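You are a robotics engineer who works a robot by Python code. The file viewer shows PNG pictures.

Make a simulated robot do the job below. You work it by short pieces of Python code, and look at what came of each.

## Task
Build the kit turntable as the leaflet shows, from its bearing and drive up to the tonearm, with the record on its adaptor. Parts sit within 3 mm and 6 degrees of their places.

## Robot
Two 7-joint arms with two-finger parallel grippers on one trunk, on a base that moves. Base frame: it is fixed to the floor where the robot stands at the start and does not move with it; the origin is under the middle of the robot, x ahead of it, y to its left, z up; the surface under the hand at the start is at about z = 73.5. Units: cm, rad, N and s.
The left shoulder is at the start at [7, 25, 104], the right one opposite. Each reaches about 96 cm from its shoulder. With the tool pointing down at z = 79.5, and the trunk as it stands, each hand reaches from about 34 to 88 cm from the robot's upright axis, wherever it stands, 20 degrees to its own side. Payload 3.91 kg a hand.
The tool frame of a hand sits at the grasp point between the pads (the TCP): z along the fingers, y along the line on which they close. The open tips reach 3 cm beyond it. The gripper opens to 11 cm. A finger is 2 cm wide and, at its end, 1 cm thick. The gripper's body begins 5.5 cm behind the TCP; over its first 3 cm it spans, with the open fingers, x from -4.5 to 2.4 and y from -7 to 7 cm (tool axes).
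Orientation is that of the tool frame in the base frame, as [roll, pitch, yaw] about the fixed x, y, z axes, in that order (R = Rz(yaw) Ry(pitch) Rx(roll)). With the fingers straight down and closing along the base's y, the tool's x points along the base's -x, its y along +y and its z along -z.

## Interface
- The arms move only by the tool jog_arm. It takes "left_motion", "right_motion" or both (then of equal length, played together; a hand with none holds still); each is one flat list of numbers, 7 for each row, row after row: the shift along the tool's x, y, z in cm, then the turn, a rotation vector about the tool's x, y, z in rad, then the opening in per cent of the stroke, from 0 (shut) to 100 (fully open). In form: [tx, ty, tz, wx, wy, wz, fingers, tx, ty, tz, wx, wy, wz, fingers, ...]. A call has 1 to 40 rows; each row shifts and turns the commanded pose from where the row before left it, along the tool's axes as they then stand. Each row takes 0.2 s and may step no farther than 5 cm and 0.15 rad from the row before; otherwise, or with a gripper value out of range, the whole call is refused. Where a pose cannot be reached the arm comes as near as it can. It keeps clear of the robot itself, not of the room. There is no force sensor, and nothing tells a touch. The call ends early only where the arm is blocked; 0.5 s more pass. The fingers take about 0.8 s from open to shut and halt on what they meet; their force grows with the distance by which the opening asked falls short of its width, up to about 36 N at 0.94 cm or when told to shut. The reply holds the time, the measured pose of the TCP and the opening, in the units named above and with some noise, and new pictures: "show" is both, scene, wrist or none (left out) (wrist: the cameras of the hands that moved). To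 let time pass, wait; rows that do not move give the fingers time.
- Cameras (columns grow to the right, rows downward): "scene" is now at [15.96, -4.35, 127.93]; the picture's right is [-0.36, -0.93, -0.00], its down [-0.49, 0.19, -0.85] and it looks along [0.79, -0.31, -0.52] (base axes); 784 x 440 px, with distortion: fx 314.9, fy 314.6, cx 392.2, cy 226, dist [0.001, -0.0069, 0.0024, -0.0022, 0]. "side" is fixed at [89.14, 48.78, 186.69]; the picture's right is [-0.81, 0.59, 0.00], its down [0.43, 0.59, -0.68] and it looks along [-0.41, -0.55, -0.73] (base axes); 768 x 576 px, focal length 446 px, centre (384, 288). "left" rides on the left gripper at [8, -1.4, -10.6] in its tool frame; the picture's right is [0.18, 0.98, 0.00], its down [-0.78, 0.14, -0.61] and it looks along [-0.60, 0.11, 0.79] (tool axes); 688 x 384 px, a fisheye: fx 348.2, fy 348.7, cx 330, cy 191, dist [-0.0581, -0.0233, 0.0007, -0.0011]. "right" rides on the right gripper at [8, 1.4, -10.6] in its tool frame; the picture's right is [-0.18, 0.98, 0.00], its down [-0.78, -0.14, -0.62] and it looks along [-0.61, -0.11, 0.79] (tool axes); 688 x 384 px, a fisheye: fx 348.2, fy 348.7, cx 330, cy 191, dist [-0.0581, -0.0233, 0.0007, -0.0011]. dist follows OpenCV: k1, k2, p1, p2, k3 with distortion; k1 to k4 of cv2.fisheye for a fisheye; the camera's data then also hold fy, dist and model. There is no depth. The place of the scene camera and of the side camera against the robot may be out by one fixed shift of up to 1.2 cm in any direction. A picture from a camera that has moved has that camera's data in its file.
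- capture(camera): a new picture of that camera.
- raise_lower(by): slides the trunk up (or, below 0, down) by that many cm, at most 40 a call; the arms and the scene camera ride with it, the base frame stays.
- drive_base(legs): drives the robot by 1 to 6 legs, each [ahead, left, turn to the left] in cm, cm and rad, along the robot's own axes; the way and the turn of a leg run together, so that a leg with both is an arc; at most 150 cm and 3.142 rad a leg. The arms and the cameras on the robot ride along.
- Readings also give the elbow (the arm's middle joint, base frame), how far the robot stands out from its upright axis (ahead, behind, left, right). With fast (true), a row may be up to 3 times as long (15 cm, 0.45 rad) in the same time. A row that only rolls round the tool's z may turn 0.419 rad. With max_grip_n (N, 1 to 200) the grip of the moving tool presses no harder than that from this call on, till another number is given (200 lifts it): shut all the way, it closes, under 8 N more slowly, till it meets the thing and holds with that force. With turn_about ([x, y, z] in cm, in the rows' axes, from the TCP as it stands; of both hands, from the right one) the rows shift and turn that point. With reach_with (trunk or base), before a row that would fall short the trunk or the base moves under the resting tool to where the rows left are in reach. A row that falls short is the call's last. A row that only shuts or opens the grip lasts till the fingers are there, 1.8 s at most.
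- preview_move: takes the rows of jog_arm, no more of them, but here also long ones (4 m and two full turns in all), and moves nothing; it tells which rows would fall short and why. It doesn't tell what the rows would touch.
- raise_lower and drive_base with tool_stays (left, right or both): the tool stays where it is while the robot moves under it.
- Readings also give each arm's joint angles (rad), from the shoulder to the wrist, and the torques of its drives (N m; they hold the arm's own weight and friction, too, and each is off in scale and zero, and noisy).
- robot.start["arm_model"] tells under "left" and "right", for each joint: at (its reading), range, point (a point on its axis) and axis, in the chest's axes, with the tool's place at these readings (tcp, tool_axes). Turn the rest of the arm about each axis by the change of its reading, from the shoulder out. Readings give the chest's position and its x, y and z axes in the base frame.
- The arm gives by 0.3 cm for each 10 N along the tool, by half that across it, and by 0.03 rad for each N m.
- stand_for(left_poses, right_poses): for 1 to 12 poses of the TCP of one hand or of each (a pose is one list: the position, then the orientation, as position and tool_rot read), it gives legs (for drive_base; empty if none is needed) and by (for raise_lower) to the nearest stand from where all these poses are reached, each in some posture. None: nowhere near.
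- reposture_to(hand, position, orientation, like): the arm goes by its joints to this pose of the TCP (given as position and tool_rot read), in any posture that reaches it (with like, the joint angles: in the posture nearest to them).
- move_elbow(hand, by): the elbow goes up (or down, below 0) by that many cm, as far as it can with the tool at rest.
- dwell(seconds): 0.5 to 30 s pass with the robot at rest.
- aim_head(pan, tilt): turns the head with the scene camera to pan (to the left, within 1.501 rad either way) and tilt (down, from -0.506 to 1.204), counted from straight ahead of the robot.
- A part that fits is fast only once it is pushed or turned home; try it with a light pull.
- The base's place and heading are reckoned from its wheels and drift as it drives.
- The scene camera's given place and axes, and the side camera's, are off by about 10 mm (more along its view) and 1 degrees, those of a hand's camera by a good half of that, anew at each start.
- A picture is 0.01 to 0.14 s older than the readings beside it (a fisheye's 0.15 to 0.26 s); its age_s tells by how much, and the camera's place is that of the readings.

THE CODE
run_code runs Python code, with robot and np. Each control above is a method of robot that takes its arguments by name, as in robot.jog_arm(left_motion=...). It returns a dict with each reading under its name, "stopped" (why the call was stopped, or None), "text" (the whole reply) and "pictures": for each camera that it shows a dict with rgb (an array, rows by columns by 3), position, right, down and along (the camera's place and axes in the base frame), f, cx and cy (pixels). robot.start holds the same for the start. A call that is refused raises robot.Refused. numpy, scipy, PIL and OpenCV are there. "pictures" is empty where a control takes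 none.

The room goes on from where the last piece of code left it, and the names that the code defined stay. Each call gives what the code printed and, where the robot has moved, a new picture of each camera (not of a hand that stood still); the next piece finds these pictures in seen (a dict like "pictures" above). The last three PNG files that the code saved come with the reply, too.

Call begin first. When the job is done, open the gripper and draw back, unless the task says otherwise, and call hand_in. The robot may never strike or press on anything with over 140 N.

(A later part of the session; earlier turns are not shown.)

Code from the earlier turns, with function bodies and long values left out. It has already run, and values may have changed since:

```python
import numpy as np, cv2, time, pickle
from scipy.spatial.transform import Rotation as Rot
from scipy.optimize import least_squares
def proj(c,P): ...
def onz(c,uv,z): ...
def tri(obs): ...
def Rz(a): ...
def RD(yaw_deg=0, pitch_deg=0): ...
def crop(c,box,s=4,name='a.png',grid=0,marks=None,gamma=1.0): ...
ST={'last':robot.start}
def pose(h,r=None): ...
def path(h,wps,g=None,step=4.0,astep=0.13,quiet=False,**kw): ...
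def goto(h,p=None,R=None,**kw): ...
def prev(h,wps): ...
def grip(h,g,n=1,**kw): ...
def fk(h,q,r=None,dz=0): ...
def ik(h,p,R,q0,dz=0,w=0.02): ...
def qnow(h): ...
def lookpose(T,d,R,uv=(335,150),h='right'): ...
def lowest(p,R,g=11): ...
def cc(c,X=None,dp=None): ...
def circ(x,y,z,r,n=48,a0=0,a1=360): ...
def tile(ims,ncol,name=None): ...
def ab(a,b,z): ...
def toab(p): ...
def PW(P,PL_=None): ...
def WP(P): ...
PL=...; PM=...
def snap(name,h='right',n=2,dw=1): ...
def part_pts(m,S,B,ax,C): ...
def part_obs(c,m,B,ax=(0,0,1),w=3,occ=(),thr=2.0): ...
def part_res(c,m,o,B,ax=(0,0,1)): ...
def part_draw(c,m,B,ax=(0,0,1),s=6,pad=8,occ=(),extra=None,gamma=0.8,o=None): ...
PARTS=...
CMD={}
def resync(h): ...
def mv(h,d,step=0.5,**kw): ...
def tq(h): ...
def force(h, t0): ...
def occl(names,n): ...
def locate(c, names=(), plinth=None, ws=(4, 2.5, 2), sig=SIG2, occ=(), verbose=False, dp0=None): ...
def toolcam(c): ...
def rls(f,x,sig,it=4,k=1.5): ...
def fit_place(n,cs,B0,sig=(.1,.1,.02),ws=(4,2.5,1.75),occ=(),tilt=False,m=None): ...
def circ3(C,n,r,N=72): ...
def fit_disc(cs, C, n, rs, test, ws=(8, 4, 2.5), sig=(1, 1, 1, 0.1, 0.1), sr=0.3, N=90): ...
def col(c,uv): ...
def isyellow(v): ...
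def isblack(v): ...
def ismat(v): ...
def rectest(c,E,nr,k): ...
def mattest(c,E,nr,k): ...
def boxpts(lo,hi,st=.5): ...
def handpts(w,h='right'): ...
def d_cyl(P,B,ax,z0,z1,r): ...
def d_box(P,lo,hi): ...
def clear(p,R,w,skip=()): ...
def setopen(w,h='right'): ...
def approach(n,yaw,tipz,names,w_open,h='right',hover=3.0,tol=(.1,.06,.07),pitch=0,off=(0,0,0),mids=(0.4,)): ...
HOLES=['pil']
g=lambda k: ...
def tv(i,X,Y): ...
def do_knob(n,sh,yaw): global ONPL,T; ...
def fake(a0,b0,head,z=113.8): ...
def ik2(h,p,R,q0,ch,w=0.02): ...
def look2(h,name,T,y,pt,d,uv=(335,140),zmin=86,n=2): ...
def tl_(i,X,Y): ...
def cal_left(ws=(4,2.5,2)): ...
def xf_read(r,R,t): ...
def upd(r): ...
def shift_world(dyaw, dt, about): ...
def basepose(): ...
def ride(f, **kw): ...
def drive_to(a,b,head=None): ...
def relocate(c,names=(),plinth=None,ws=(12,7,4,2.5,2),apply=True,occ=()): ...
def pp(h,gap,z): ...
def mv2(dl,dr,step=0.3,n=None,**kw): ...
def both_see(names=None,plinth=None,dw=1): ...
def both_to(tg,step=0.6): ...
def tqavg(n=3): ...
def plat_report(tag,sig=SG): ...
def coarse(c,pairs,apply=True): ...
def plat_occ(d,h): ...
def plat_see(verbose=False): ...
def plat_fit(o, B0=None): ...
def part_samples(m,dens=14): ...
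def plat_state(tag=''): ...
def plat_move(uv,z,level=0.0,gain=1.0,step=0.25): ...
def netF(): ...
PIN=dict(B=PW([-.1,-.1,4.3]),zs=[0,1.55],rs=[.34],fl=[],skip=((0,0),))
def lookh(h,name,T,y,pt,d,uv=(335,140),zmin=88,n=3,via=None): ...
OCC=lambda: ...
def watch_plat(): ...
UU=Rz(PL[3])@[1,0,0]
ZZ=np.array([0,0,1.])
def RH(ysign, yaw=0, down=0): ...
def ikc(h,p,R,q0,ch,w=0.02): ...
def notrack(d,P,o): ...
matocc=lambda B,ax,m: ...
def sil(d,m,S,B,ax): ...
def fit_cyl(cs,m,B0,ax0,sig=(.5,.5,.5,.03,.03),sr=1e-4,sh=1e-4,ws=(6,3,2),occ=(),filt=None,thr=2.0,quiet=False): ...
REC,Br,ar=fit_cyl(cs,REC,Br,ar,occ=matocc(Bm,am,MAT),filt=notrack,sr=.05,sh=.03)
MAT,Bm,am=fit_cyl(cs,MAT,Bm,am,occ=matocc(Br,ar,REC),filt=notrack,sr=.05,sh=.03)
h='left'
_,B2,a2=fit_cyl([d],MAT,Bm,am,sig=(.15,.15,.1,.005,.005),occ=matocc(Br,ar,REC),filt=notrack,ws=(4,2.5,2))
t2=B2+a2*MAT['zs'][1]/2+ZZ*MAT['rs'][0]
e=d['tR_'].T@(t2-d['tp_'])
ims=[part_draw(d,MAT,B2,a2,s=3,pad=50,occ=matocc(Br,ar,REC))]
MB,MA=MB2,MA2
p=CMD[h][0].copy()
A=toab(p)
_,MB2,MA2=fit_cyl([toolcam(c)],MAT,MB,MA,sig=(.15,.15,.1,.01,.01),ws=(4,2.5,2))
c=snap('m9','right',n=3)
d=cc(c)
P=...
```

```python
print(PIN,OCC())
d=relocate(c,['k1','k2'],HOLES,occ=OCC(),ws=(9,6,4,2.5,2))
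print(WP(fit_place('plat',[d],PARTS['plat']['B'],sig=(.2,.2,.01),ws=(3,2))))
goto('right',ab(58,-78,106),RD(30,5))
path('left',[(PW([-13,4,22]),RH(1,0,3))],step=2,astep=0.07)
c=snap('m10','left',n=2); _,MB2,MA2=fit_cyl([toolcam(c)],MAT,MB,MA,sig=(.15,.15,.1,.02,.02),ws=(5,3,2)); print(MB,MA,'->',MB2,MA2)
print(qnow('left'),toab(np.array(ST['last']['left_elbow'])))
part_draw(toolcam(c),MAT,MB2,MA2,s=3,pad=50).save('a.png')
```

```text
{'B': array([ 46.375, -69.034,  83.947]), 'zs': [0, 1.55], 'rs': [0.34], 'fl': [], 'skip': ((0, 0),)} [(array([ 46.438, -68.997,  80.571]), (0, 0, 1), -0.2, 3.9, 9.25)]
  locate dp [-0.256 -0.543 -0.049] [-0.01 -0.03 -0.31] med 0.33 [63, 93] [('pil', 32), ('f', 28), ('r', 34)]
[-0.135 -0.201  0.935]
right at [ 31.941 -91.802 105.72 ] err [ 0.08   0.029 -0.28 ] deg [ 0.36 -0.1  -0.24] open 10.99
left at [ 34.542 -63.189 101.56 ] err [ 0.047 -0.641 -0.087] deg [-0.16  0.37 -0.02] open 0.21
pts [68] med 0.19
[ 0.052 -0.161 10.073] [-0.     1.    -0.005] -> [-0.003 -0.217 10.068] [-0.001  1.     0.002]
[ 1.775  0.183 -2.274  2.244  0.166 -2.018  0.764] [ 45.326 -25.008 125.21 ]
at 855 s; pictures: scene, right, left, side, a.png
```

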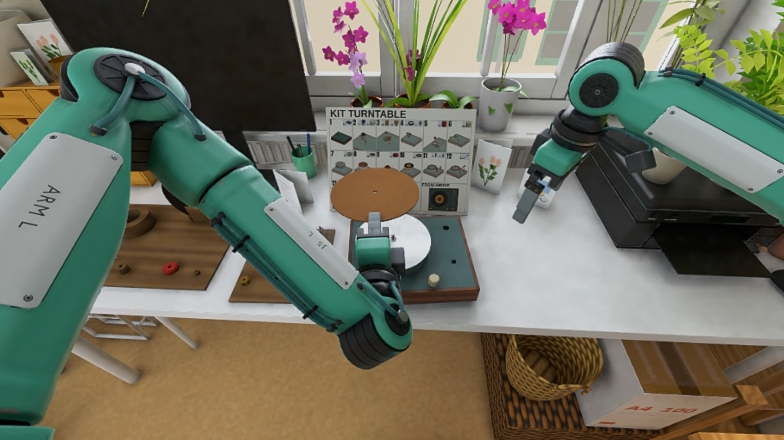

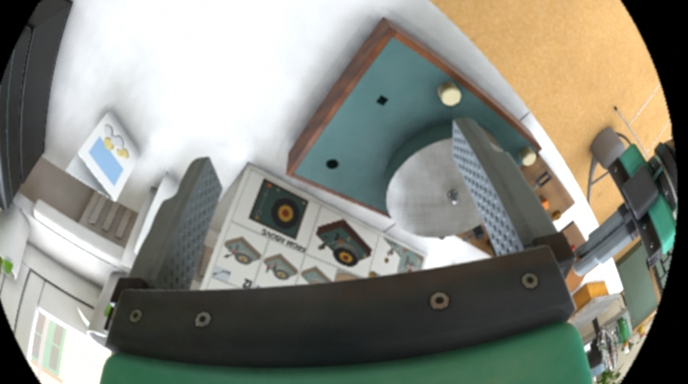

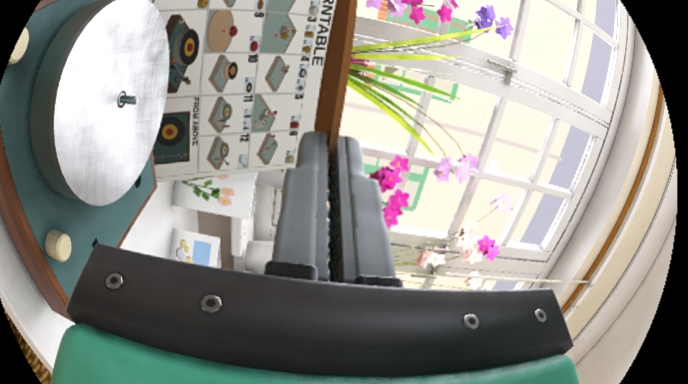

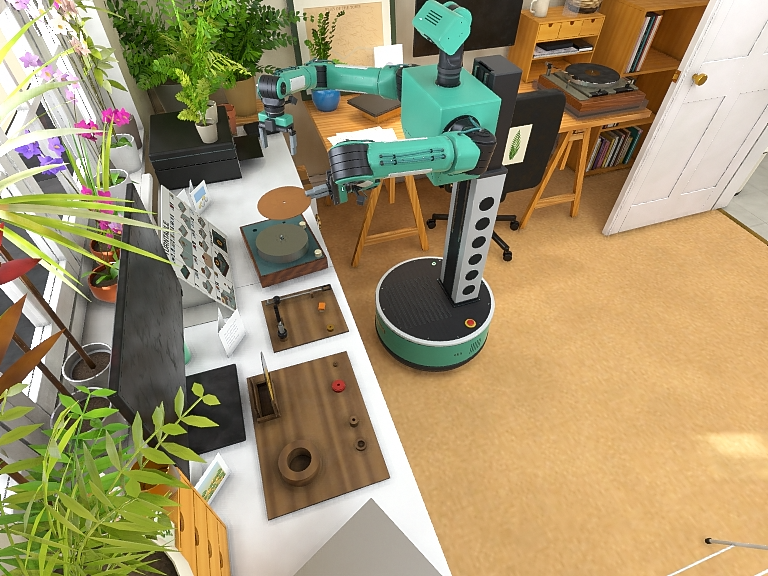

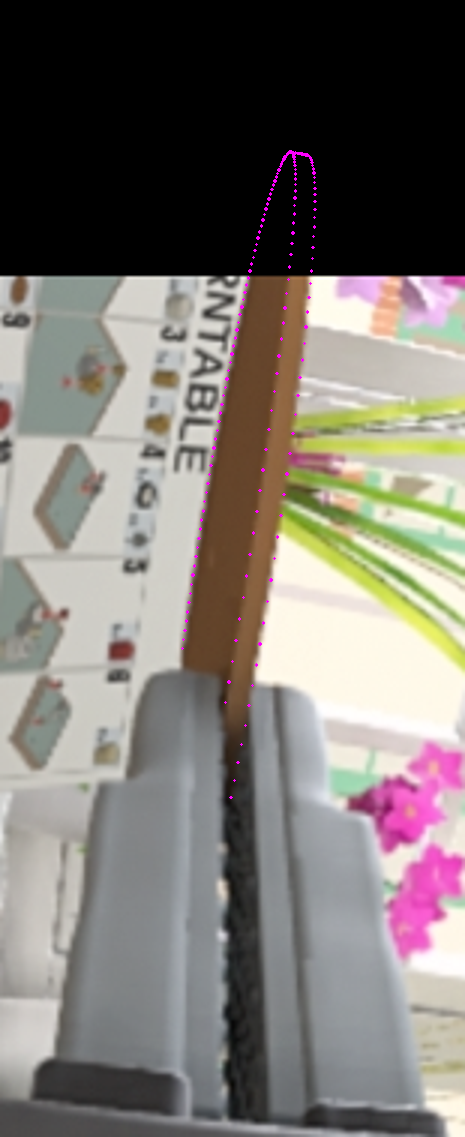

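```python
r=upd(robot.move_elbow(hand='left',by=-24)); print(r['stopped'],qnow('left'),toab(np.array(ST['last']['left_elbow'])))
upd(robot.dwell(seconds=.5)); resync('left')
path('left',[(PW([-14,17,16]),RH(1,0,3))],step=2,astep=0.07); print(qnow('left'),toab(np.array(ST['last']['left_elbow'])))
PT=PW([0,0,5.3])
for y,pt,dd in [(72,-12,24),(100,-12,24),(120,-12,24),(72,0,24),(100,0,24)]:
    R=RD(y,pt); p=lookpose(PT,dd,R,(350,130),'right'); q,e=ik('right',p,R,qnow('right')); print(y,pt,WP(p).round(1),q.round(2),round(e,2),round(lowest(p,R)-PL[2],1))
```

```text
None [ 1.775  0.185 -2.274  2.244  0.166 -2.018  0.764] [ 45.326 -25.008 125.21 ]
!! stopped/short: None ['left hand out of reach, approached as far as the arm can: row 6 (row 6: joint 3, 6 at its end (1 is at the shoulder); short by 1.8 cm and 0.017 rad)'] [-0.71 -4.96  2.13]
left at [ 35.283 -54.555  97.78 ] err [-0.711 -4.959  2.133] deg [ 0.04  0.51 -0.36] open 0.21
[ 1.817  0.232 -2.564  2.339  0.072 -2.019  0.991] [ 44.529 -22.812 126.57 ]
72 -12 [ 0.6 -1.1 16.3] [ 1.47  0.03 -1.51  1.1   1.35 -1.75 -0.51] 0.0 13.2
100 -12 [ 1.1 -0.7 16.3] [ 1.49  0.05 -1.55  1.16  1.32 -1.67 -0.95] 0.0 13.2
120 -12 [ 1.2 -0.3 16.3] [ 1.5   0.08 -1.57  1.22  1.3  -1.6  -1.26] 0.0 13.2
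72 0 [ 0.4 -3.3 15.9] [ 1.41  0.18 -1.43  1.24  1.39 -1.62 -0.52] 0.0 12.9
100 0 [ 1.9 -2.8 15.9] [ 1.43  0.14 -1.45  1.16  1.4  -1.61 -1.04] 0.0 12.9
at 857 s; pictures: scene, left, side
```

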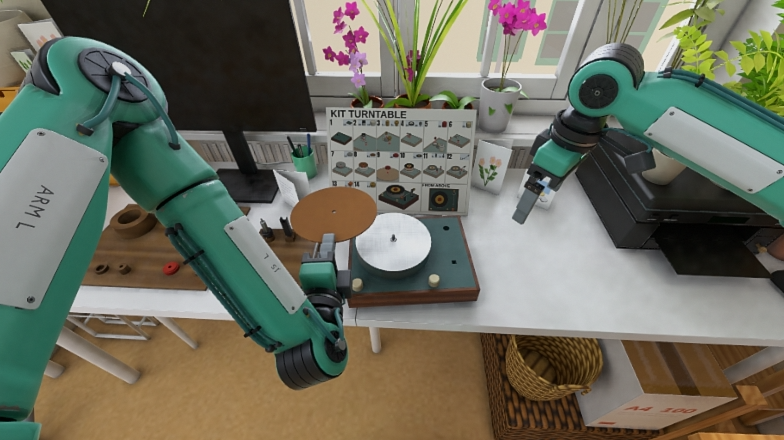

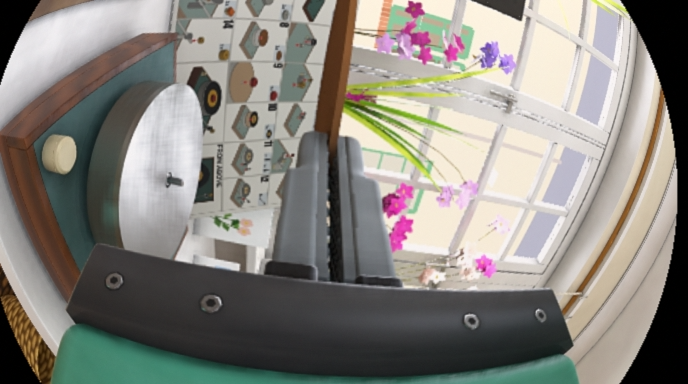

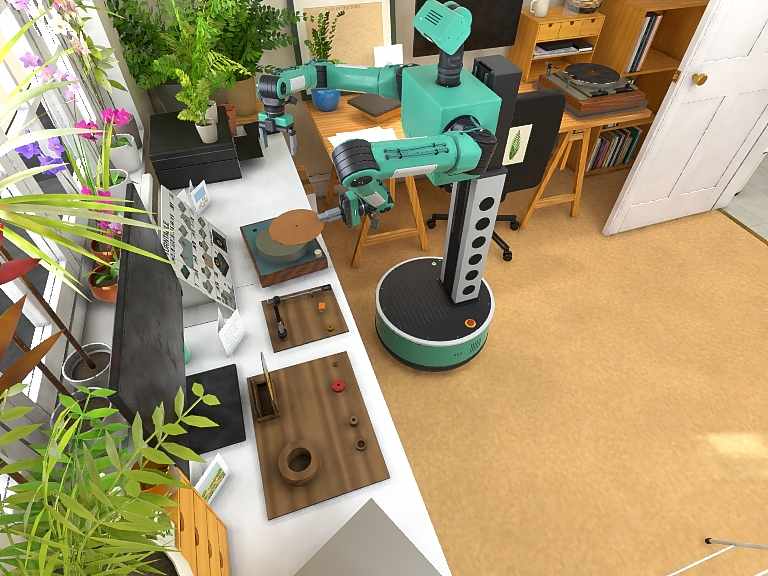

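```python
def swivel(h,p,R,q0,q3s):
    out=[]; q=np.array(q0,float)
    for q3 in q3s:
        def f(q):
            pp,RR,_=fk(h,q); return np.r_[pp-p,30*Rot.from_matrix(RR@R.T).as_rotvec(),30*(q[2]-q3)]
        q=least_squares(f,q).x; out.append((q.round(2),toab(fk(h,q)[2][3]).round(0)))
    return out
for nm,p,R in [('level',PW([-6,2,24]),RH(1,0,3)),('30down',PW([-8,2,27]),RH(1,0,30)),('place',PW([-10.1,0,6]),RH(1,0,3))]:
    print(nm)
    for q,e in swivel('left',p,R,qnow('left'),[-2.4,-2.1,-1.8,-1.5,-1.2,-.9,-.6]): print('  ',q,e)
```

```text
level
   [ 1.97  0.09 -2.4   2.08  0.33 -1.75  0.9 ] [ 44. -29. 133.]
   [ 1.68  0.31 -2.1   2.08  0.04 -1.82  0.51] [ 45. -20. 122.]
   [ 1.4   0.42 -1.8   2.08 -0.19 -1.8   0.2 ] [ 43. -16. 112.]
   [ 1.11  0.44 -1.5   2.08 -0.39 -1.72 -0.08] [ 39. -16. 102.]
   [ 0.82  0.38 -1.2   2.08 -0.56 -1.58 -0.34] [ 34. -18.  93.]
   [ 0.53  0.22 -0.9   2.08 -0.71 -1.38 -0.61] [ 27. -24.  85.]
   [ 0.25 -0.08 -0.6   2.08 -0.82 -1.08 -0.95] [ 18. -35.  81.]
30down
   [ 2.32  0.07 -2.4   2.14  0.86 -1.17  0.85] [ 37. -30. 145.]
   [ 2.02  0.31 -2.1   2.14  0.74 -1.47  0.56] [ 41. -20. 135.]
   [ 1.72  0.42 -1.8   2.14  0.59 -1.67  0.31] [ 43. -16. 124.]
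   [ 1.42  0.44 -1.5   2.14  0.41 -1.81  0.05] [ 43. -16. 113.]
   [ 1.13  0.38 -1.2   2.14  0.19 -1.9  -0.25] [ 41. -18. 103.]
   [ 0.83  0.21 -0.9   2.14 -0.11 -1.91 -0.63] [ 36. -24.  93.]
   [ 0.53 -0.11 -0.6   2.14 -0.46 -1.78 -1.1 ] [ 28. -37.  85.]
place
   [ 1.45  0.05 -2.4   1.83 -0.01 -1.93  0.84] [ 46. -30. 112.]
   [ 1.21  0.25 -2.1   1.83 -0.35 -1.87  0.49] [ 42. -23. 104.]
   [ 0.95  0.35 -1.8   1.83 -0.61 -1.74  0.23] [ 37. -19.  96.]
   [ 0.69  0.37 -1.5   1.83 -0.81 -1.56  0.03] [ 31. -19.  89.]
   [ 0.43  0.31 -1.2   1.83 -0.98 -1.35 -0.14] [ 23. -21.  84.]
   [ 0.18  0.17 -0.9   1.83 -1.13 -1.09 -0.3 ] [ 14. -26.  80.]
   [-0.05 -0.08 -0.6   1.83 -1.29 -0.75 -0.46] [  6. -35.  79.]
at 857 s; pictures: none, as the robot has not moved
```

```python
path('left',[(PW([-6,2,24]),RH(1,0,3))],step=2,astep=0.07); print(qnow('left'),toab(np.array(ST['last']['left_elbow'])))
ez=ST['last']['left_elbow'][2]
r=upd(robot.move_elbow(hand='left',by=float(98-ez))); print(r['stopped'],qnow('left'),toab(np.array(ST['last']['left_elbow'])))
upd(robot.dwell(seconds=.5)); print(pose('left')[0]-CMD['left'][0]); resync('left')
prev('left',[(PW([-22,8,12]),RH(1,0,3))]);
```

```text
left at [ 41.178 -65.789 103.48 ] err [ 0.193  0.058 -0.167] deg [-0.05 -0.23 -0.02] open 0.21
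[ 1.759  0.276 -2.175  2.093  0.105 -1.829  0.604] [ 44.872 -21.653 124.45 ]
None [ 0.979  0.433 -1.374  2.089 -0.478 -1.672 -0.19 ] [ 37.098 -16.146  98.41 ]
[ 0.058  0.054 -0.077]
every row is in reach
at 863 s; pictures: scene, left, side
```

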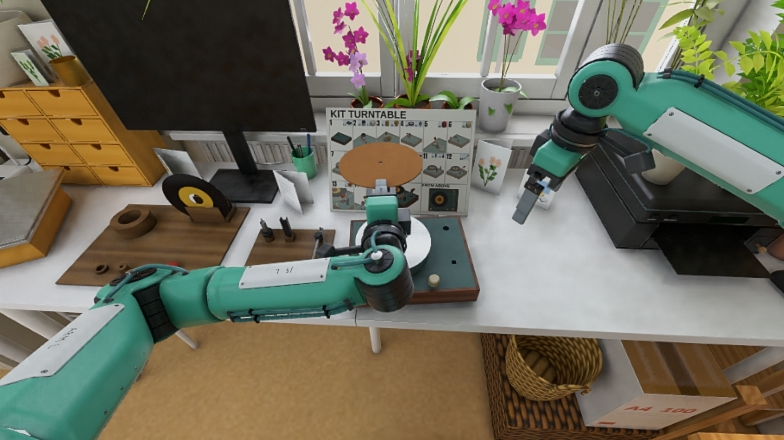

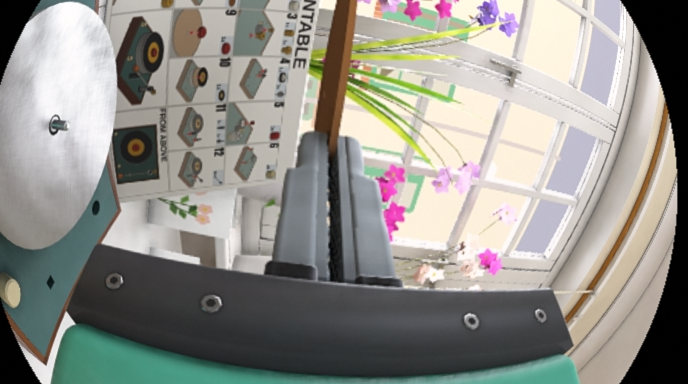

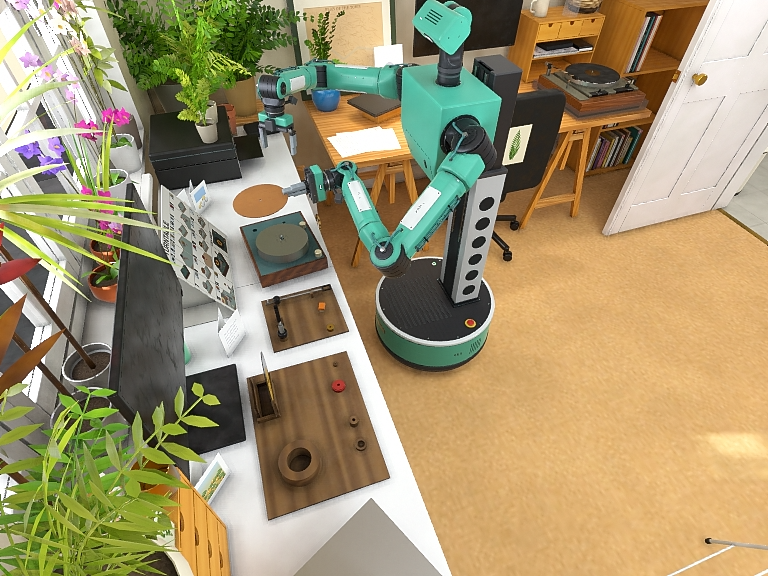

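```python
path('left',[(PW([-23,4,20]),RH(1,0,3)),(PW([-23,0,10.5]),RH(1,0,3))],step=2,astep=0.07); print(qnow('left'),toab(np.array(ST['last']['left_elbow'])))
OBS_R=RD(79,-12); OBS_P=lookpose(PW([0,0,5.3]),25,OBS_R,(350,135),'right'); print(WP(OBS_P))
path('right',[(PW([0,-14,22]),RD(79,-5)),(OBS_P,OBS_R)],step=3)
c=snap('m11','right',n=4); d=locate(c,['k1','k2'],HOLES,occ=OCC(),ws=(4,3,2),verbose=True)
B=fit_place('plat',[d],PARTS['plat']['B'],sig=(.2,.2,.01),ws=(4,3,2)); print('plat',WP(B))
Bp=fit_place(None,[d],np.r_[B[:2],PIN['B'][2]],sig=(.2,.2,.01),ws=(3,2),m=PIN); print('pin',WP(Bp))
part_draw(d,PARTS['plat'],B,s=3,pad=40).save('a.png'); part_draw(d,PIN,Bp,s=14,pad=14).save('b.png')
```

```text
left at [ 23.595 -64.5    90.34 ] err [-0.32   0.067  0.193] deg [-0.05  0.06  0.09] open 0.21
[ 0.379  0.318 -1.415  2.131 -1.103 -1.66  -0.276] [ 20.63  -20.318  82.98 ]
[ 0.694 -1.624 17.186]
right at [ 46.752 -70.793  96.98 ] err [-0.112 -0.111  0.147] deg [ 0.02 -0.04  0.08] open 10.99
  locate dp [-0.071 -0.064 -0.174] [-0.06  0.06  0.17] med 0.3 [57] [('l', 7), ('b', 23)]
plat [-0.087 -0.098  0.942]
pin [-0.186 -0.157  4.3  ]
at 870 s; pictures: scene, right, left, side, a.png, b.png
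```

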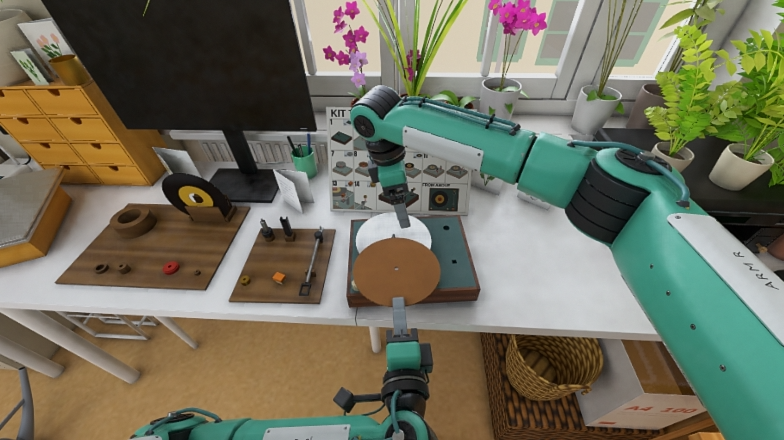

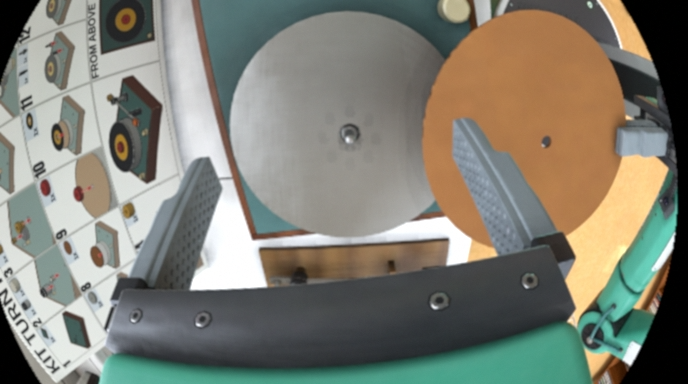

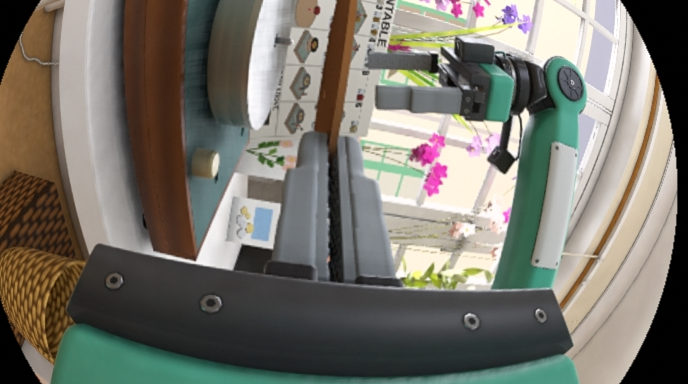

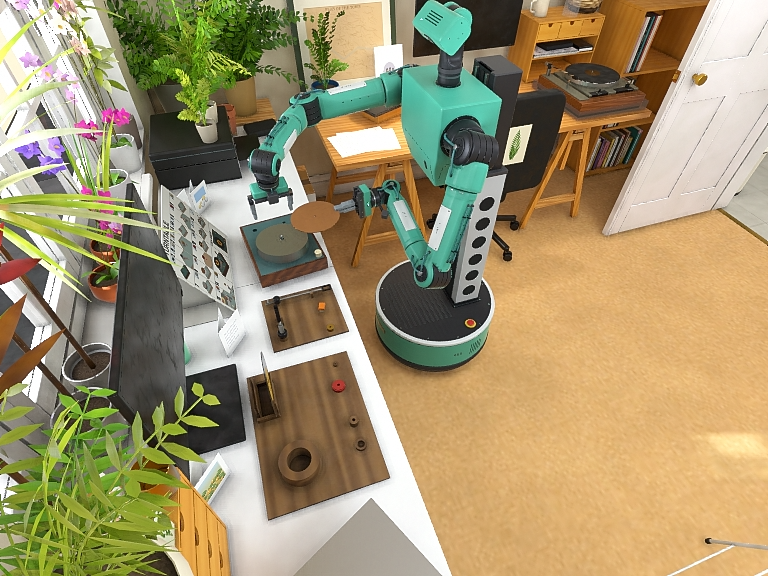

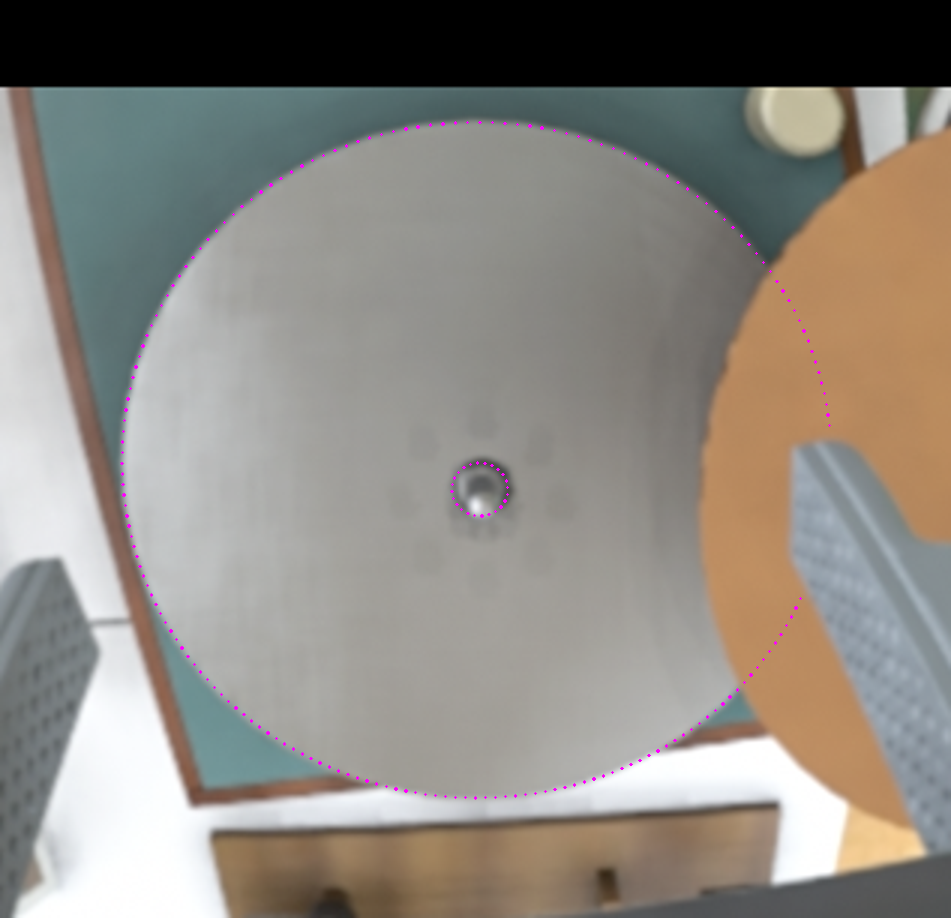

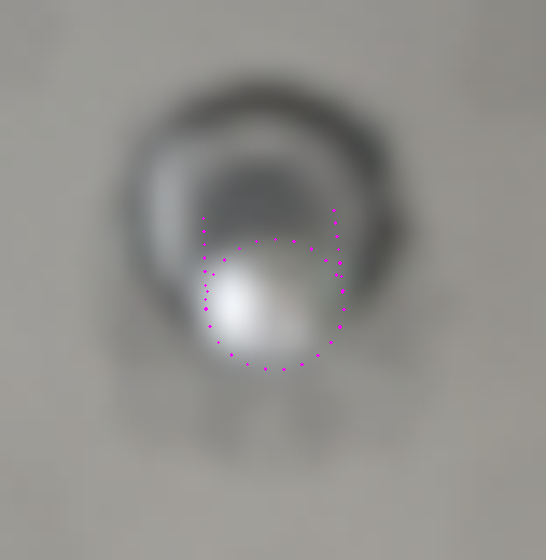

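```python
PARTS['plat']['B']=np.r_[B[:2],PL[2]+0.93]
MAT['fl']=[(1,0.42)]; MB=np.array([0.0,-0.2,10.07]); MA=np.array([0,1.,0])
def disc_world(d): return d['tp_']+d['tR_']@MB, d['tR_']@MA
cl=snap('m11L','left'); Bw,aw=disc_world(cc(cl))
dR=locate(c,['k1','k2','plat'],HOLES,occ=matocc(Bw,aw,dict(MAT,rs=[8.8])),ws=(3,2),verbose=True); CR0=c
Bp=fit_place(None,[dR],Bp,sig=(.2,.2,.01),ws=(3,2),m=PIN); print('pin',WP(Bp)); PARTS['pin']=dict(PIN,B=Bp)
RL=RH(1,0,3)
G=np.r_[Bp[:2],PL[2]+7.5]-RL@MB
path('left',[(G+UU*-8+[0,0,0.8],RL),(G,RL)],step=1.0)
def see_both(n=3):
    cl=snap(None,'left',n=n); cr=snap(None,'right',n=n,dw=0); dr=dict(dR); dr['rgb']=cr['rgb']; return cl,dr
cl,dr=see_both(); dl=cc(cl); Bw,aw=disc_world(dl)
m2,B2,a2=fit_cyl([dr],MAT,Bw,aw,sig=(.4,.4,.2,.01,.01),sr=.03,ws=(7,4,2)); print('fk',WP(Bw),'seen',WP(B2),a2@Rz(PL[3]),m2)
part_draw(dr,m2,B2,a2,s=3,pad=30).save('a.png')
mk_=np.vstack([proj(dl,part_pts(m,part_samples(m,22),m['B'],(0,0,1),dl['position'])[0]) for m in (PARTS['plat'],PARTS['pin'])])
crop(cl,(200,0,400,250),5,'b.png',marks=mk_);
```

```text
locate dp [ 0.054 -0.003 -0.229] [-0.26  0.42  0.18] med 0.48 [57, 180] [('l', 9), ('b', 24)]
pin [-0.151 -0.172  4.3  ]
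left at [ 36.379 -67.227  87.96 ] err [-0.071 -0.049  0.086] deg [-0.05  0.06  0.09] open 0.21
pts [204] med 0.12
fk [-0.212 -0.217  7.588] seen [ 0.043 -0.412  7.535] [0.062 0.004 0.998] {'zs': [0, np.float64(0.2957294676536586)], 'rs': [np.float64(8.530444472328284)], 'fl': [(1, np.float64(0.384405440505867))], 'skip': [(0, 2)]}
at 875 s; pictures: scene, left, side, a.png, b.png
```

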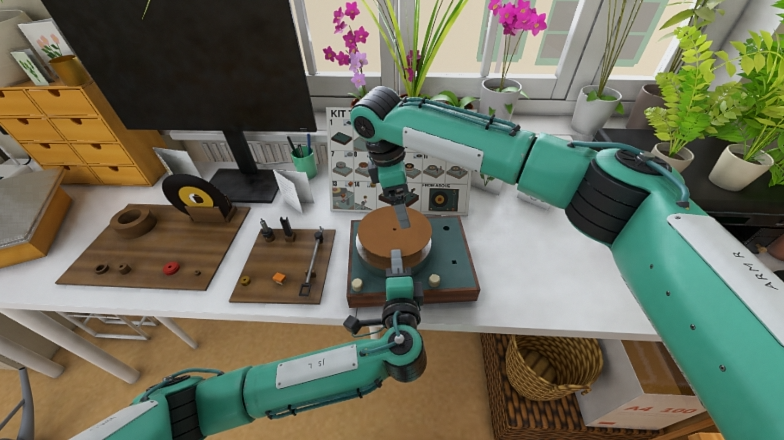

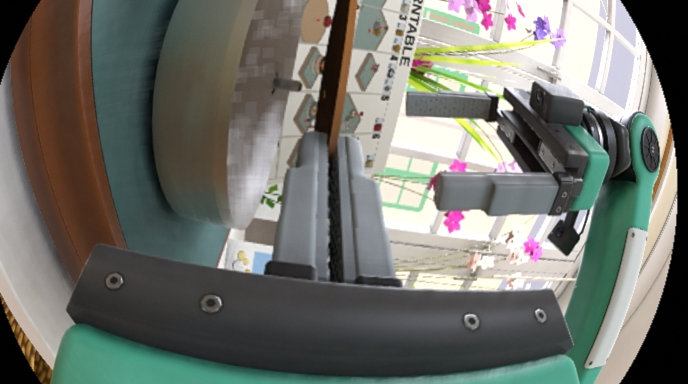

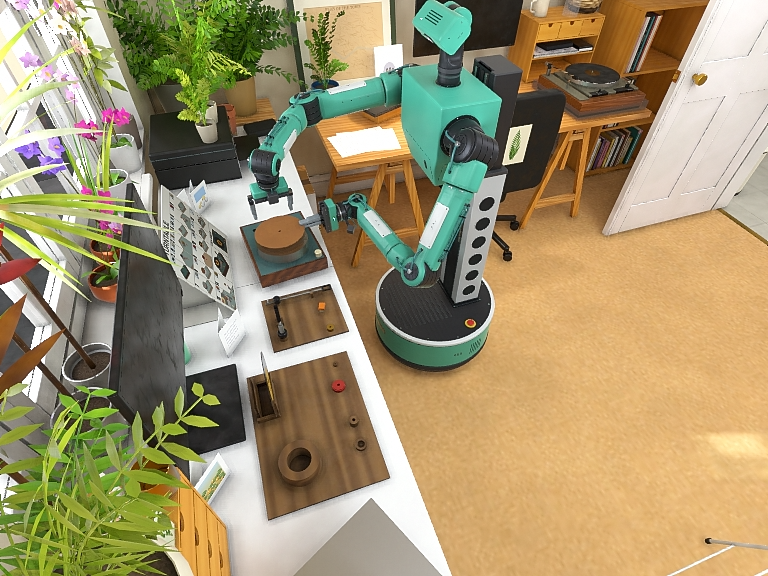

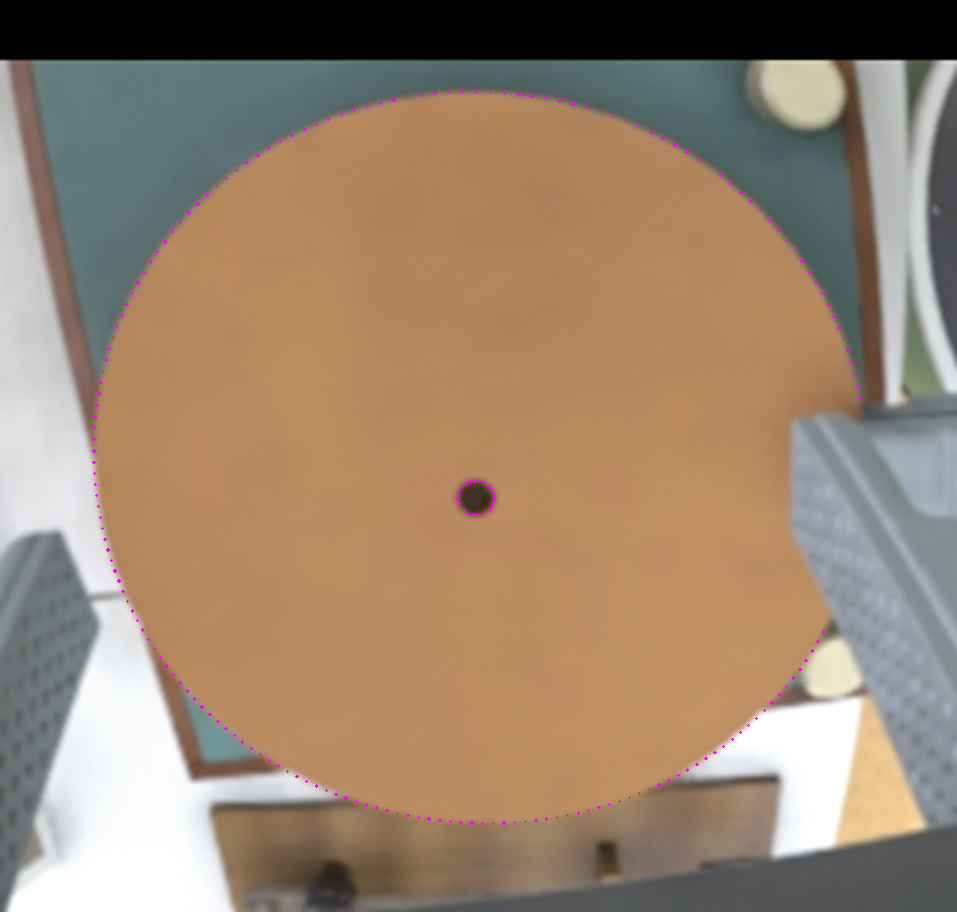

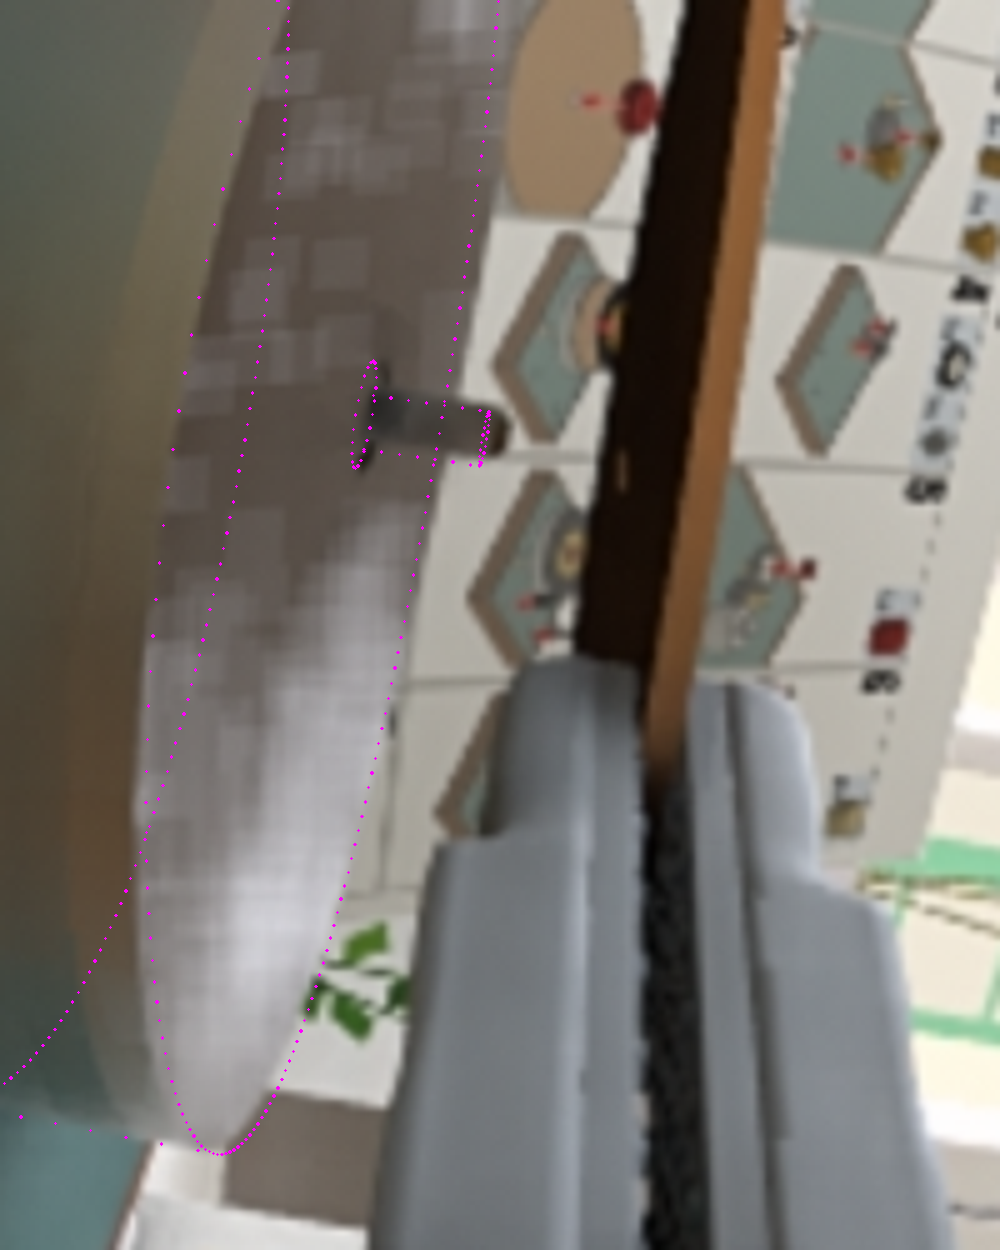

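```python
t=toolcam(cl); uv0=proj(t,MB)[0]; print('model hole px',uv0)
g_=cl['rgb'].astype(float)[...,0]; ys,xs=np.mgrid[84:105,322:328]; w_=np.clip(g_[ys,xs]-np.median(g_[ys,xs])-6,0,None); uvh=np.array([(xs*w_).sum(),(ys*w_).sum()])/w_.sum(); print('slit',uvh)
def locL(cl,verbose=False):
    Bw,aw=disc_world(cc(cl))
    return locate(cl,['plat','pin'],None,occ=[(Bw,aw,-.05,.35,8.7)],ws=(3,2,2),sig=np.array([.2,.2,.15,.002,.002,.002]),verbose=verbose)
dl=locL(cl,True); Bw,aw=disc_world(dl); print('left-located centre',WP(Bw)-WP(Bp)*[1,1,0])
lat=np.cross(ZZ,(Bw-dl['position'])); lat/=np.linalg.norm(lat); print('lat dir',lat@Rz(PL[3]))
px=proj(dl,Bw+lat*.1)[0]-proj(dl,Bw)[0]; off=(uvh-uv0)@px/(px@px)*.1; print('hole off along lat',off)
P,e=tri([(dr,proj(dr,B2)[0]),(dl,proj(dl,Bw+lat*off)[0])]); print('tri',WP(P)-WP(Bp)*[1,1,0],e)
print('lateral by left',(Bw+lat*off-Bp)@lat,'by right',(onz(dr,proj(dr,B2)[0],Bw[2])-Bp)@lat)
mk_=np.vstack([proj(dl,part_pts(m,part_samples(m,22),m['B'],(0,0,1),dl['position'])[0]) for m in (PARTS['plat'],PARTS['pin'])]+[proj(dl,circ3(Bw,aw,.4,12)[0])])
crop(cl,(260,60,345,120),14,'b.png',marks=mk_,gamma=.7);
```

```text
model hole px [324.504  92.816]
slit [323.954  93.989]
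  locate dp [ 0.14  -0.007  0.081] [-1.03  1.46  0.  ] med 0.6 [201, 25] []
left-located centre [ 0.059 -0.044  7.452]
lat dir [0.357 0.934 0.   ]
hole off along lat -0.07757372173704043
tri [ 0.201 -0.196  7.446] [0.2, 0.2]
lateral by left -0.09749101952490201 by right -0.12832906654649534
at 875 s; pictures: b.png
```

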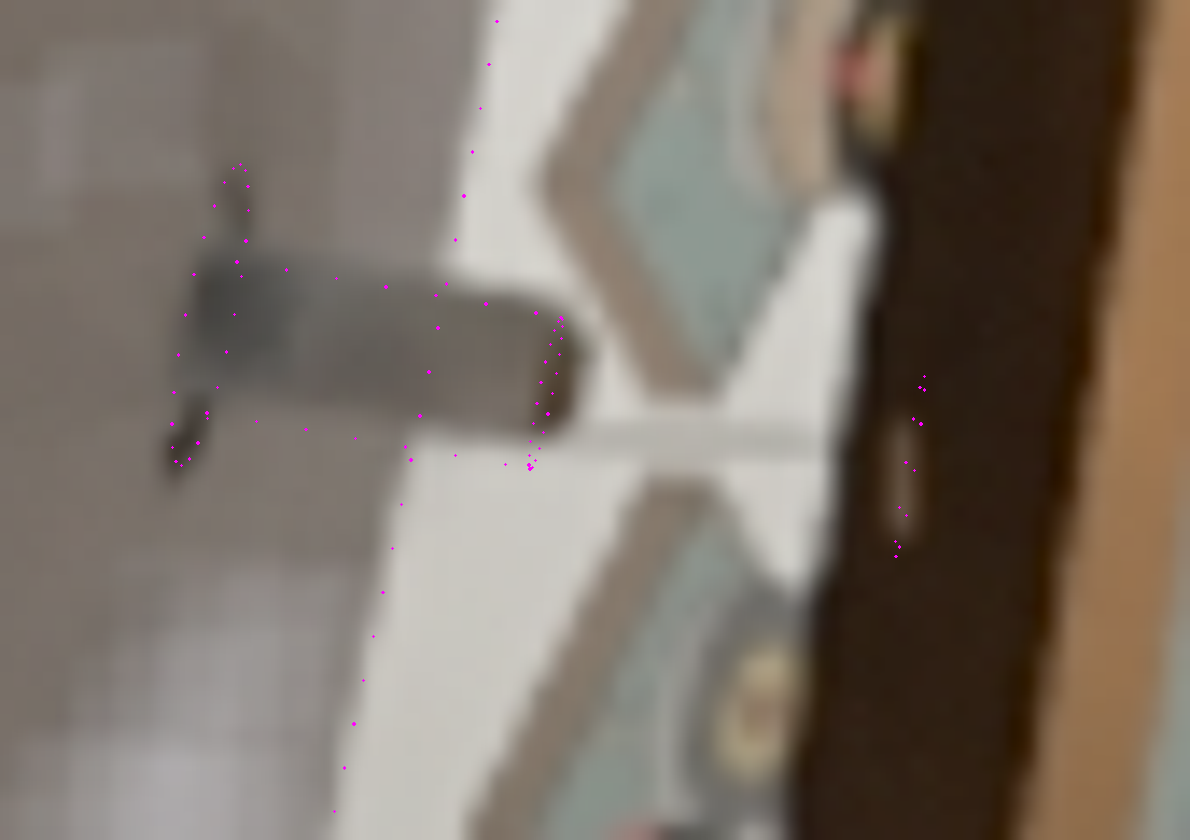

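```python
def locL(cl,tops=('plat',),extra=('pin',)):
    # left camera against the pin and the top rim only, shift only
    x=np.zeros(3); Bw,aw=disc_world(cc(cl,dp=np.zeros(6))); occ=[(Bw,aw,-.05,DISC['zs'][1]+.05,DISC['rs'][0]+.2)]
    for w in (4,2.5,2):
        d=cc(cl,dp=np.r_[x,0,0,0]); O=[]
        for n in tops+extra:
            m=PARTS[n]; o=part_obs(d,m,m['B'],w=w,occ=occ+occl(extra,n))
            if o is None: continue
            S=o[0]; ok=(o[1][:,0]>235)&(o[1][:,1]>25)
            ok&=((S[:,0]==0)&(S[:,2]==1)) if n in tops else (S[:,0]==1)
            if ok.sum()>2: O.append((m,tuple(v[ok] for v in o),0.5 if n in tops else 1.5))
        x,r=rls(lambda x:np.concatenate([wt*part_res(cc(cl,dp=np.r_[x,0,0,0]),m,o,m['B'])/.8 for m,o,wt in O]),x,[.15,.15,.2],k=1.)
    cl['dp']=np.r_[x,0,0,0]; return cc(cl)
DISC=MAT; DS={}
def disc_state(tag=''):
    cl,dr=see_both(); dl=locL(cl); Bw,aw=disc_world(dl)
    B0=Bw+DS.get('off',np.zeros(3))
    m2,B2,a2=fit_cyl([dr],DISC,B0,aw,sig=(.3,.3,.15,.008,.008),ws=(4,2.5,2),quiet=True); DS['off']=B2-Bw
    Br_=onz(dr,proj(dr,B2)[0],Bw[2]); T=PARTS[DS['tgt']]['B']; lat=np.cross(ZZ,(Bw-dl['position'])); lat/=np.linalg.norm(lat)
    e=(Br_-T)@Rz(PL[3]); print(tag,'off u,v',e[:2].round(3),'z left %.2f right %.2f fk %.2f'%(Bw[2]-PL[2],B2[2]-PL[2],Bw[2]-cl['dp'][2]-PL[2]),'lat L %.2f R %.2f'%((Bw-T)@lat,(Br_-T)@lat),'tilt',np.degrees(a2@Rz(PL[3]))[:2].round(1))
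    DS.update(cl=cl,dl=dl,dr=dr,B=Br_,ax=a2,e=Br_-T); return Br_
def disc_pics(name='a.png'):
    dl,dr=DS['dl'],DS['dr']; T=PARTS[DS['tgt']]
    mk_=proj(dl,part_pts(T,part_samples(T,22),T['B'],(0,0,1),dl['position'])[0]); u=proj(dr,DS['B'])[0]
    tile([crop(dl,(270,40,360,190),6,None,marks=mk_,gamma=.7),crop(dr,(u[0]-45,u[1]-45,u[0]+45,u[1]+45),10,None,marks=proj(dr,circ(*T['B'][:2],DS['B'][2]+DISC['zs'][1],T['rs'][0],24)),gamma=.8)],2,name)
MAT['fl']=[(1,0.385)]; DS['tgt']='pin'; DS['off']=np.array([.15,-.15,.05])
P=disc_state(); mv('left',np.r_[-DS['e'][:2],PL[2]+6.55-P[2]],0.3); P=disc_state(); disc_pics()
```

```text
off u,v [ 0.188 -0.25 ] z left 7.57 right 7.53 fk 7.59 lat L -0.16 R -0.17 tilt [3.3 0.3]
 off u,v [-0.059 -0.045] z left 6.55 right 6.56 fk 6.51 lat L -0.06 R -0.06 tilt [3.6 0.4]
at 877 s; pictures: scene, left, side, a.png
```

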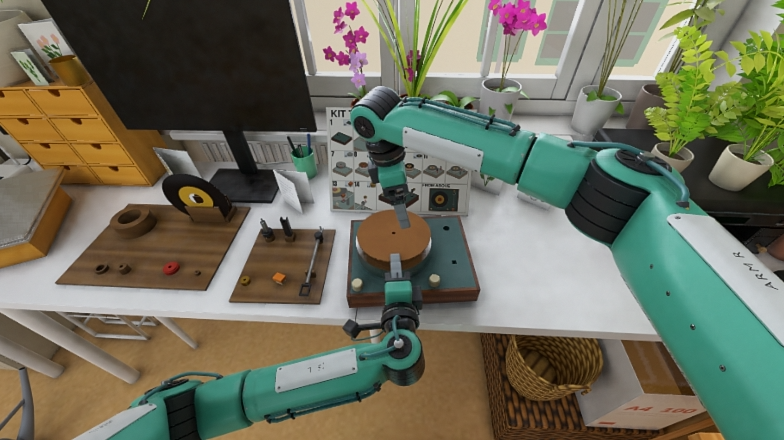

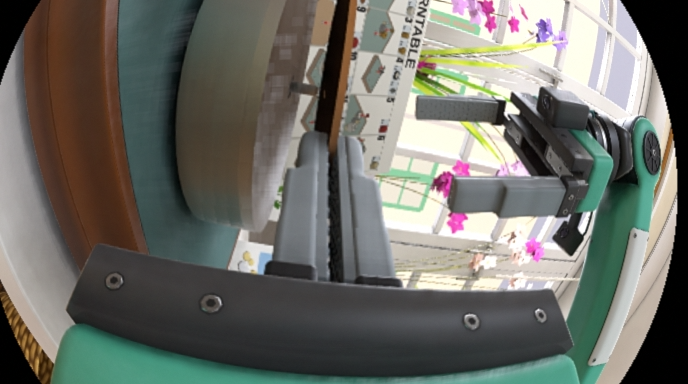

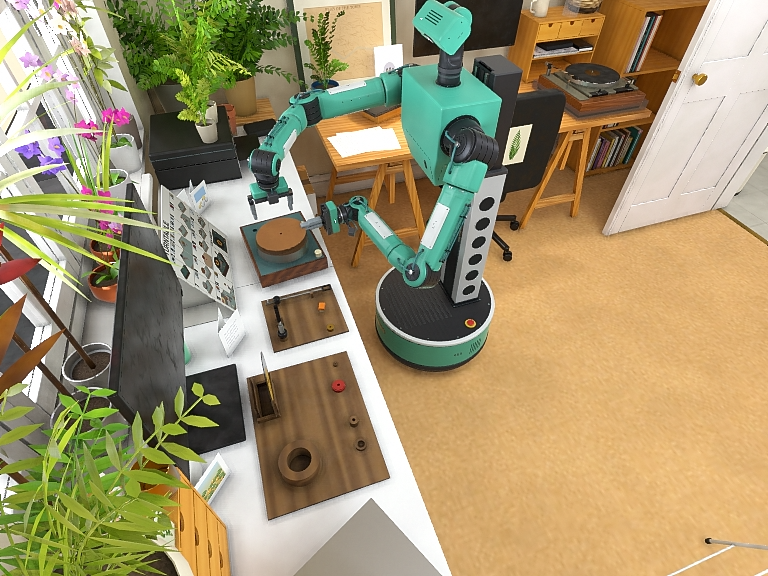

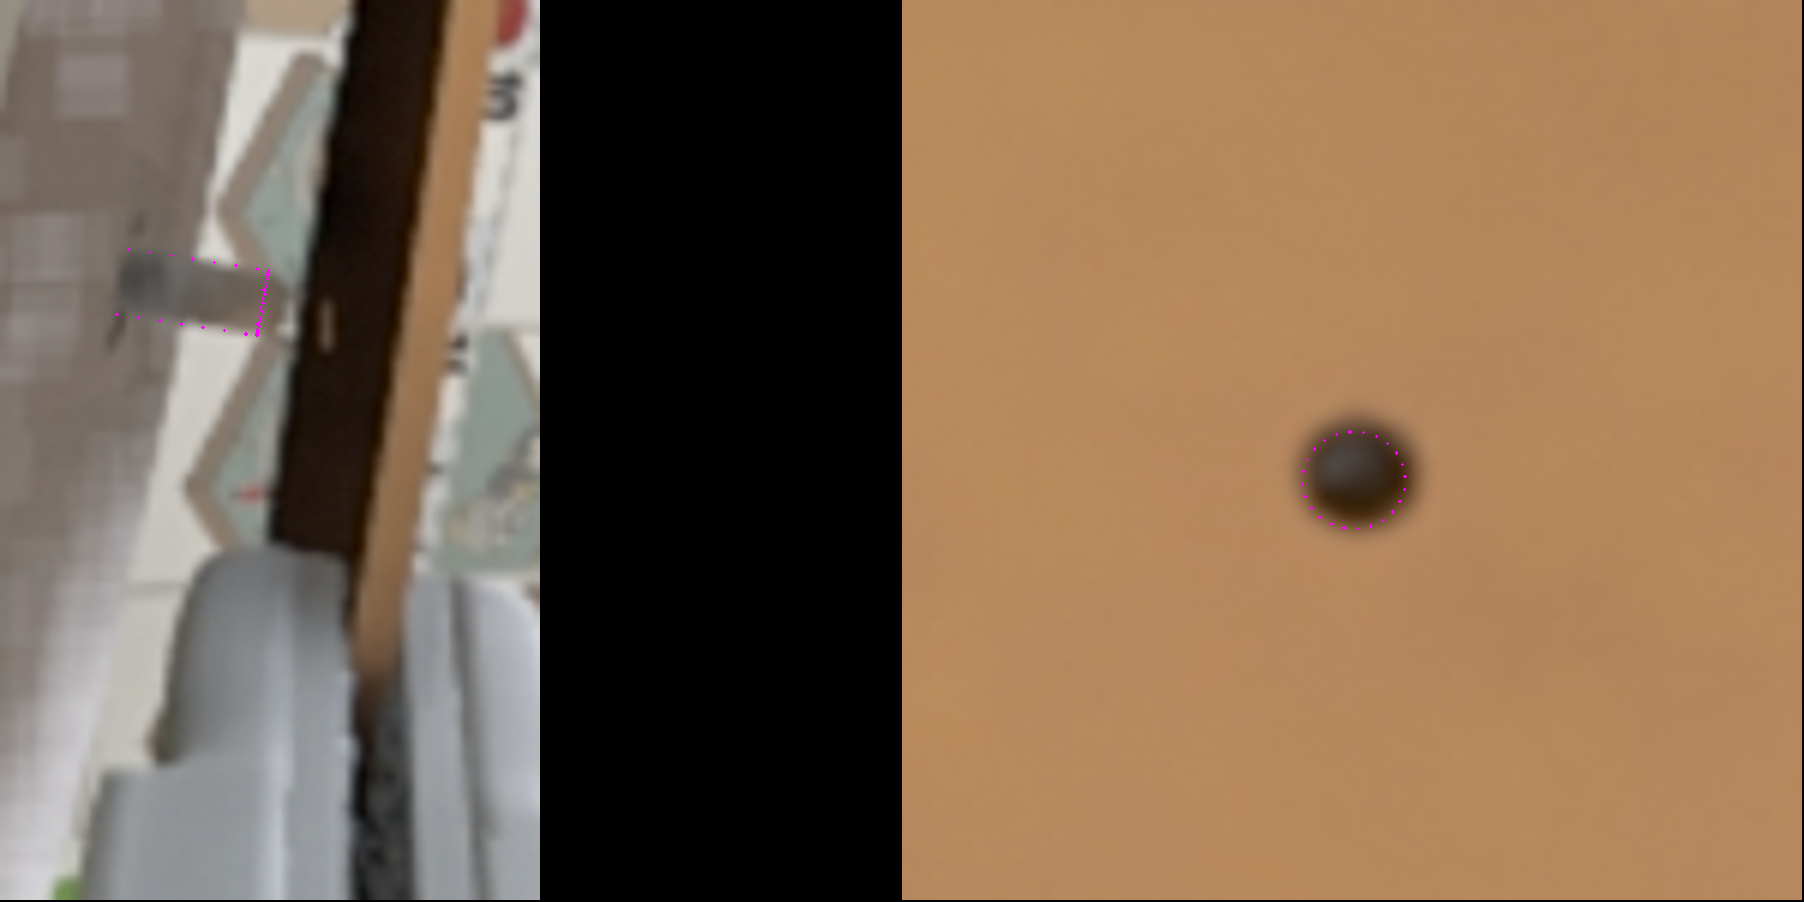

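```python
h='left'
def dstep(z,gain=1.0,step=0.2):
    mv('left',np.r_[-gain*DS['e'][:2],PL[2]+z-DS['B'][2]],step); P=disc_state('aim %.2f'%z); print('    F',(force('left',DS['t0'])@Rz(PL[3])).round(1)); return P
DS['t0']=tq(h)
P=dstep(6.25)
if np.hypot(*DS['e'][:2])<0.07:
    DS['t0']=tq(h); P=dstep(5.9,0.8)
    if P[2]-PL[2]<6.02: P=dstep(5.6,0.5)
disc_pics()
```

```text
aim 6.25 off u,v [0.079 0.049] z left 6.10 right 6.28 fk 6.08 lat L 0.02 R 0.07 tilt [3.4 0.5]
    F [-0.4 -0.1  0.1]
at 878 s; pictures: scene, side, a.png
```

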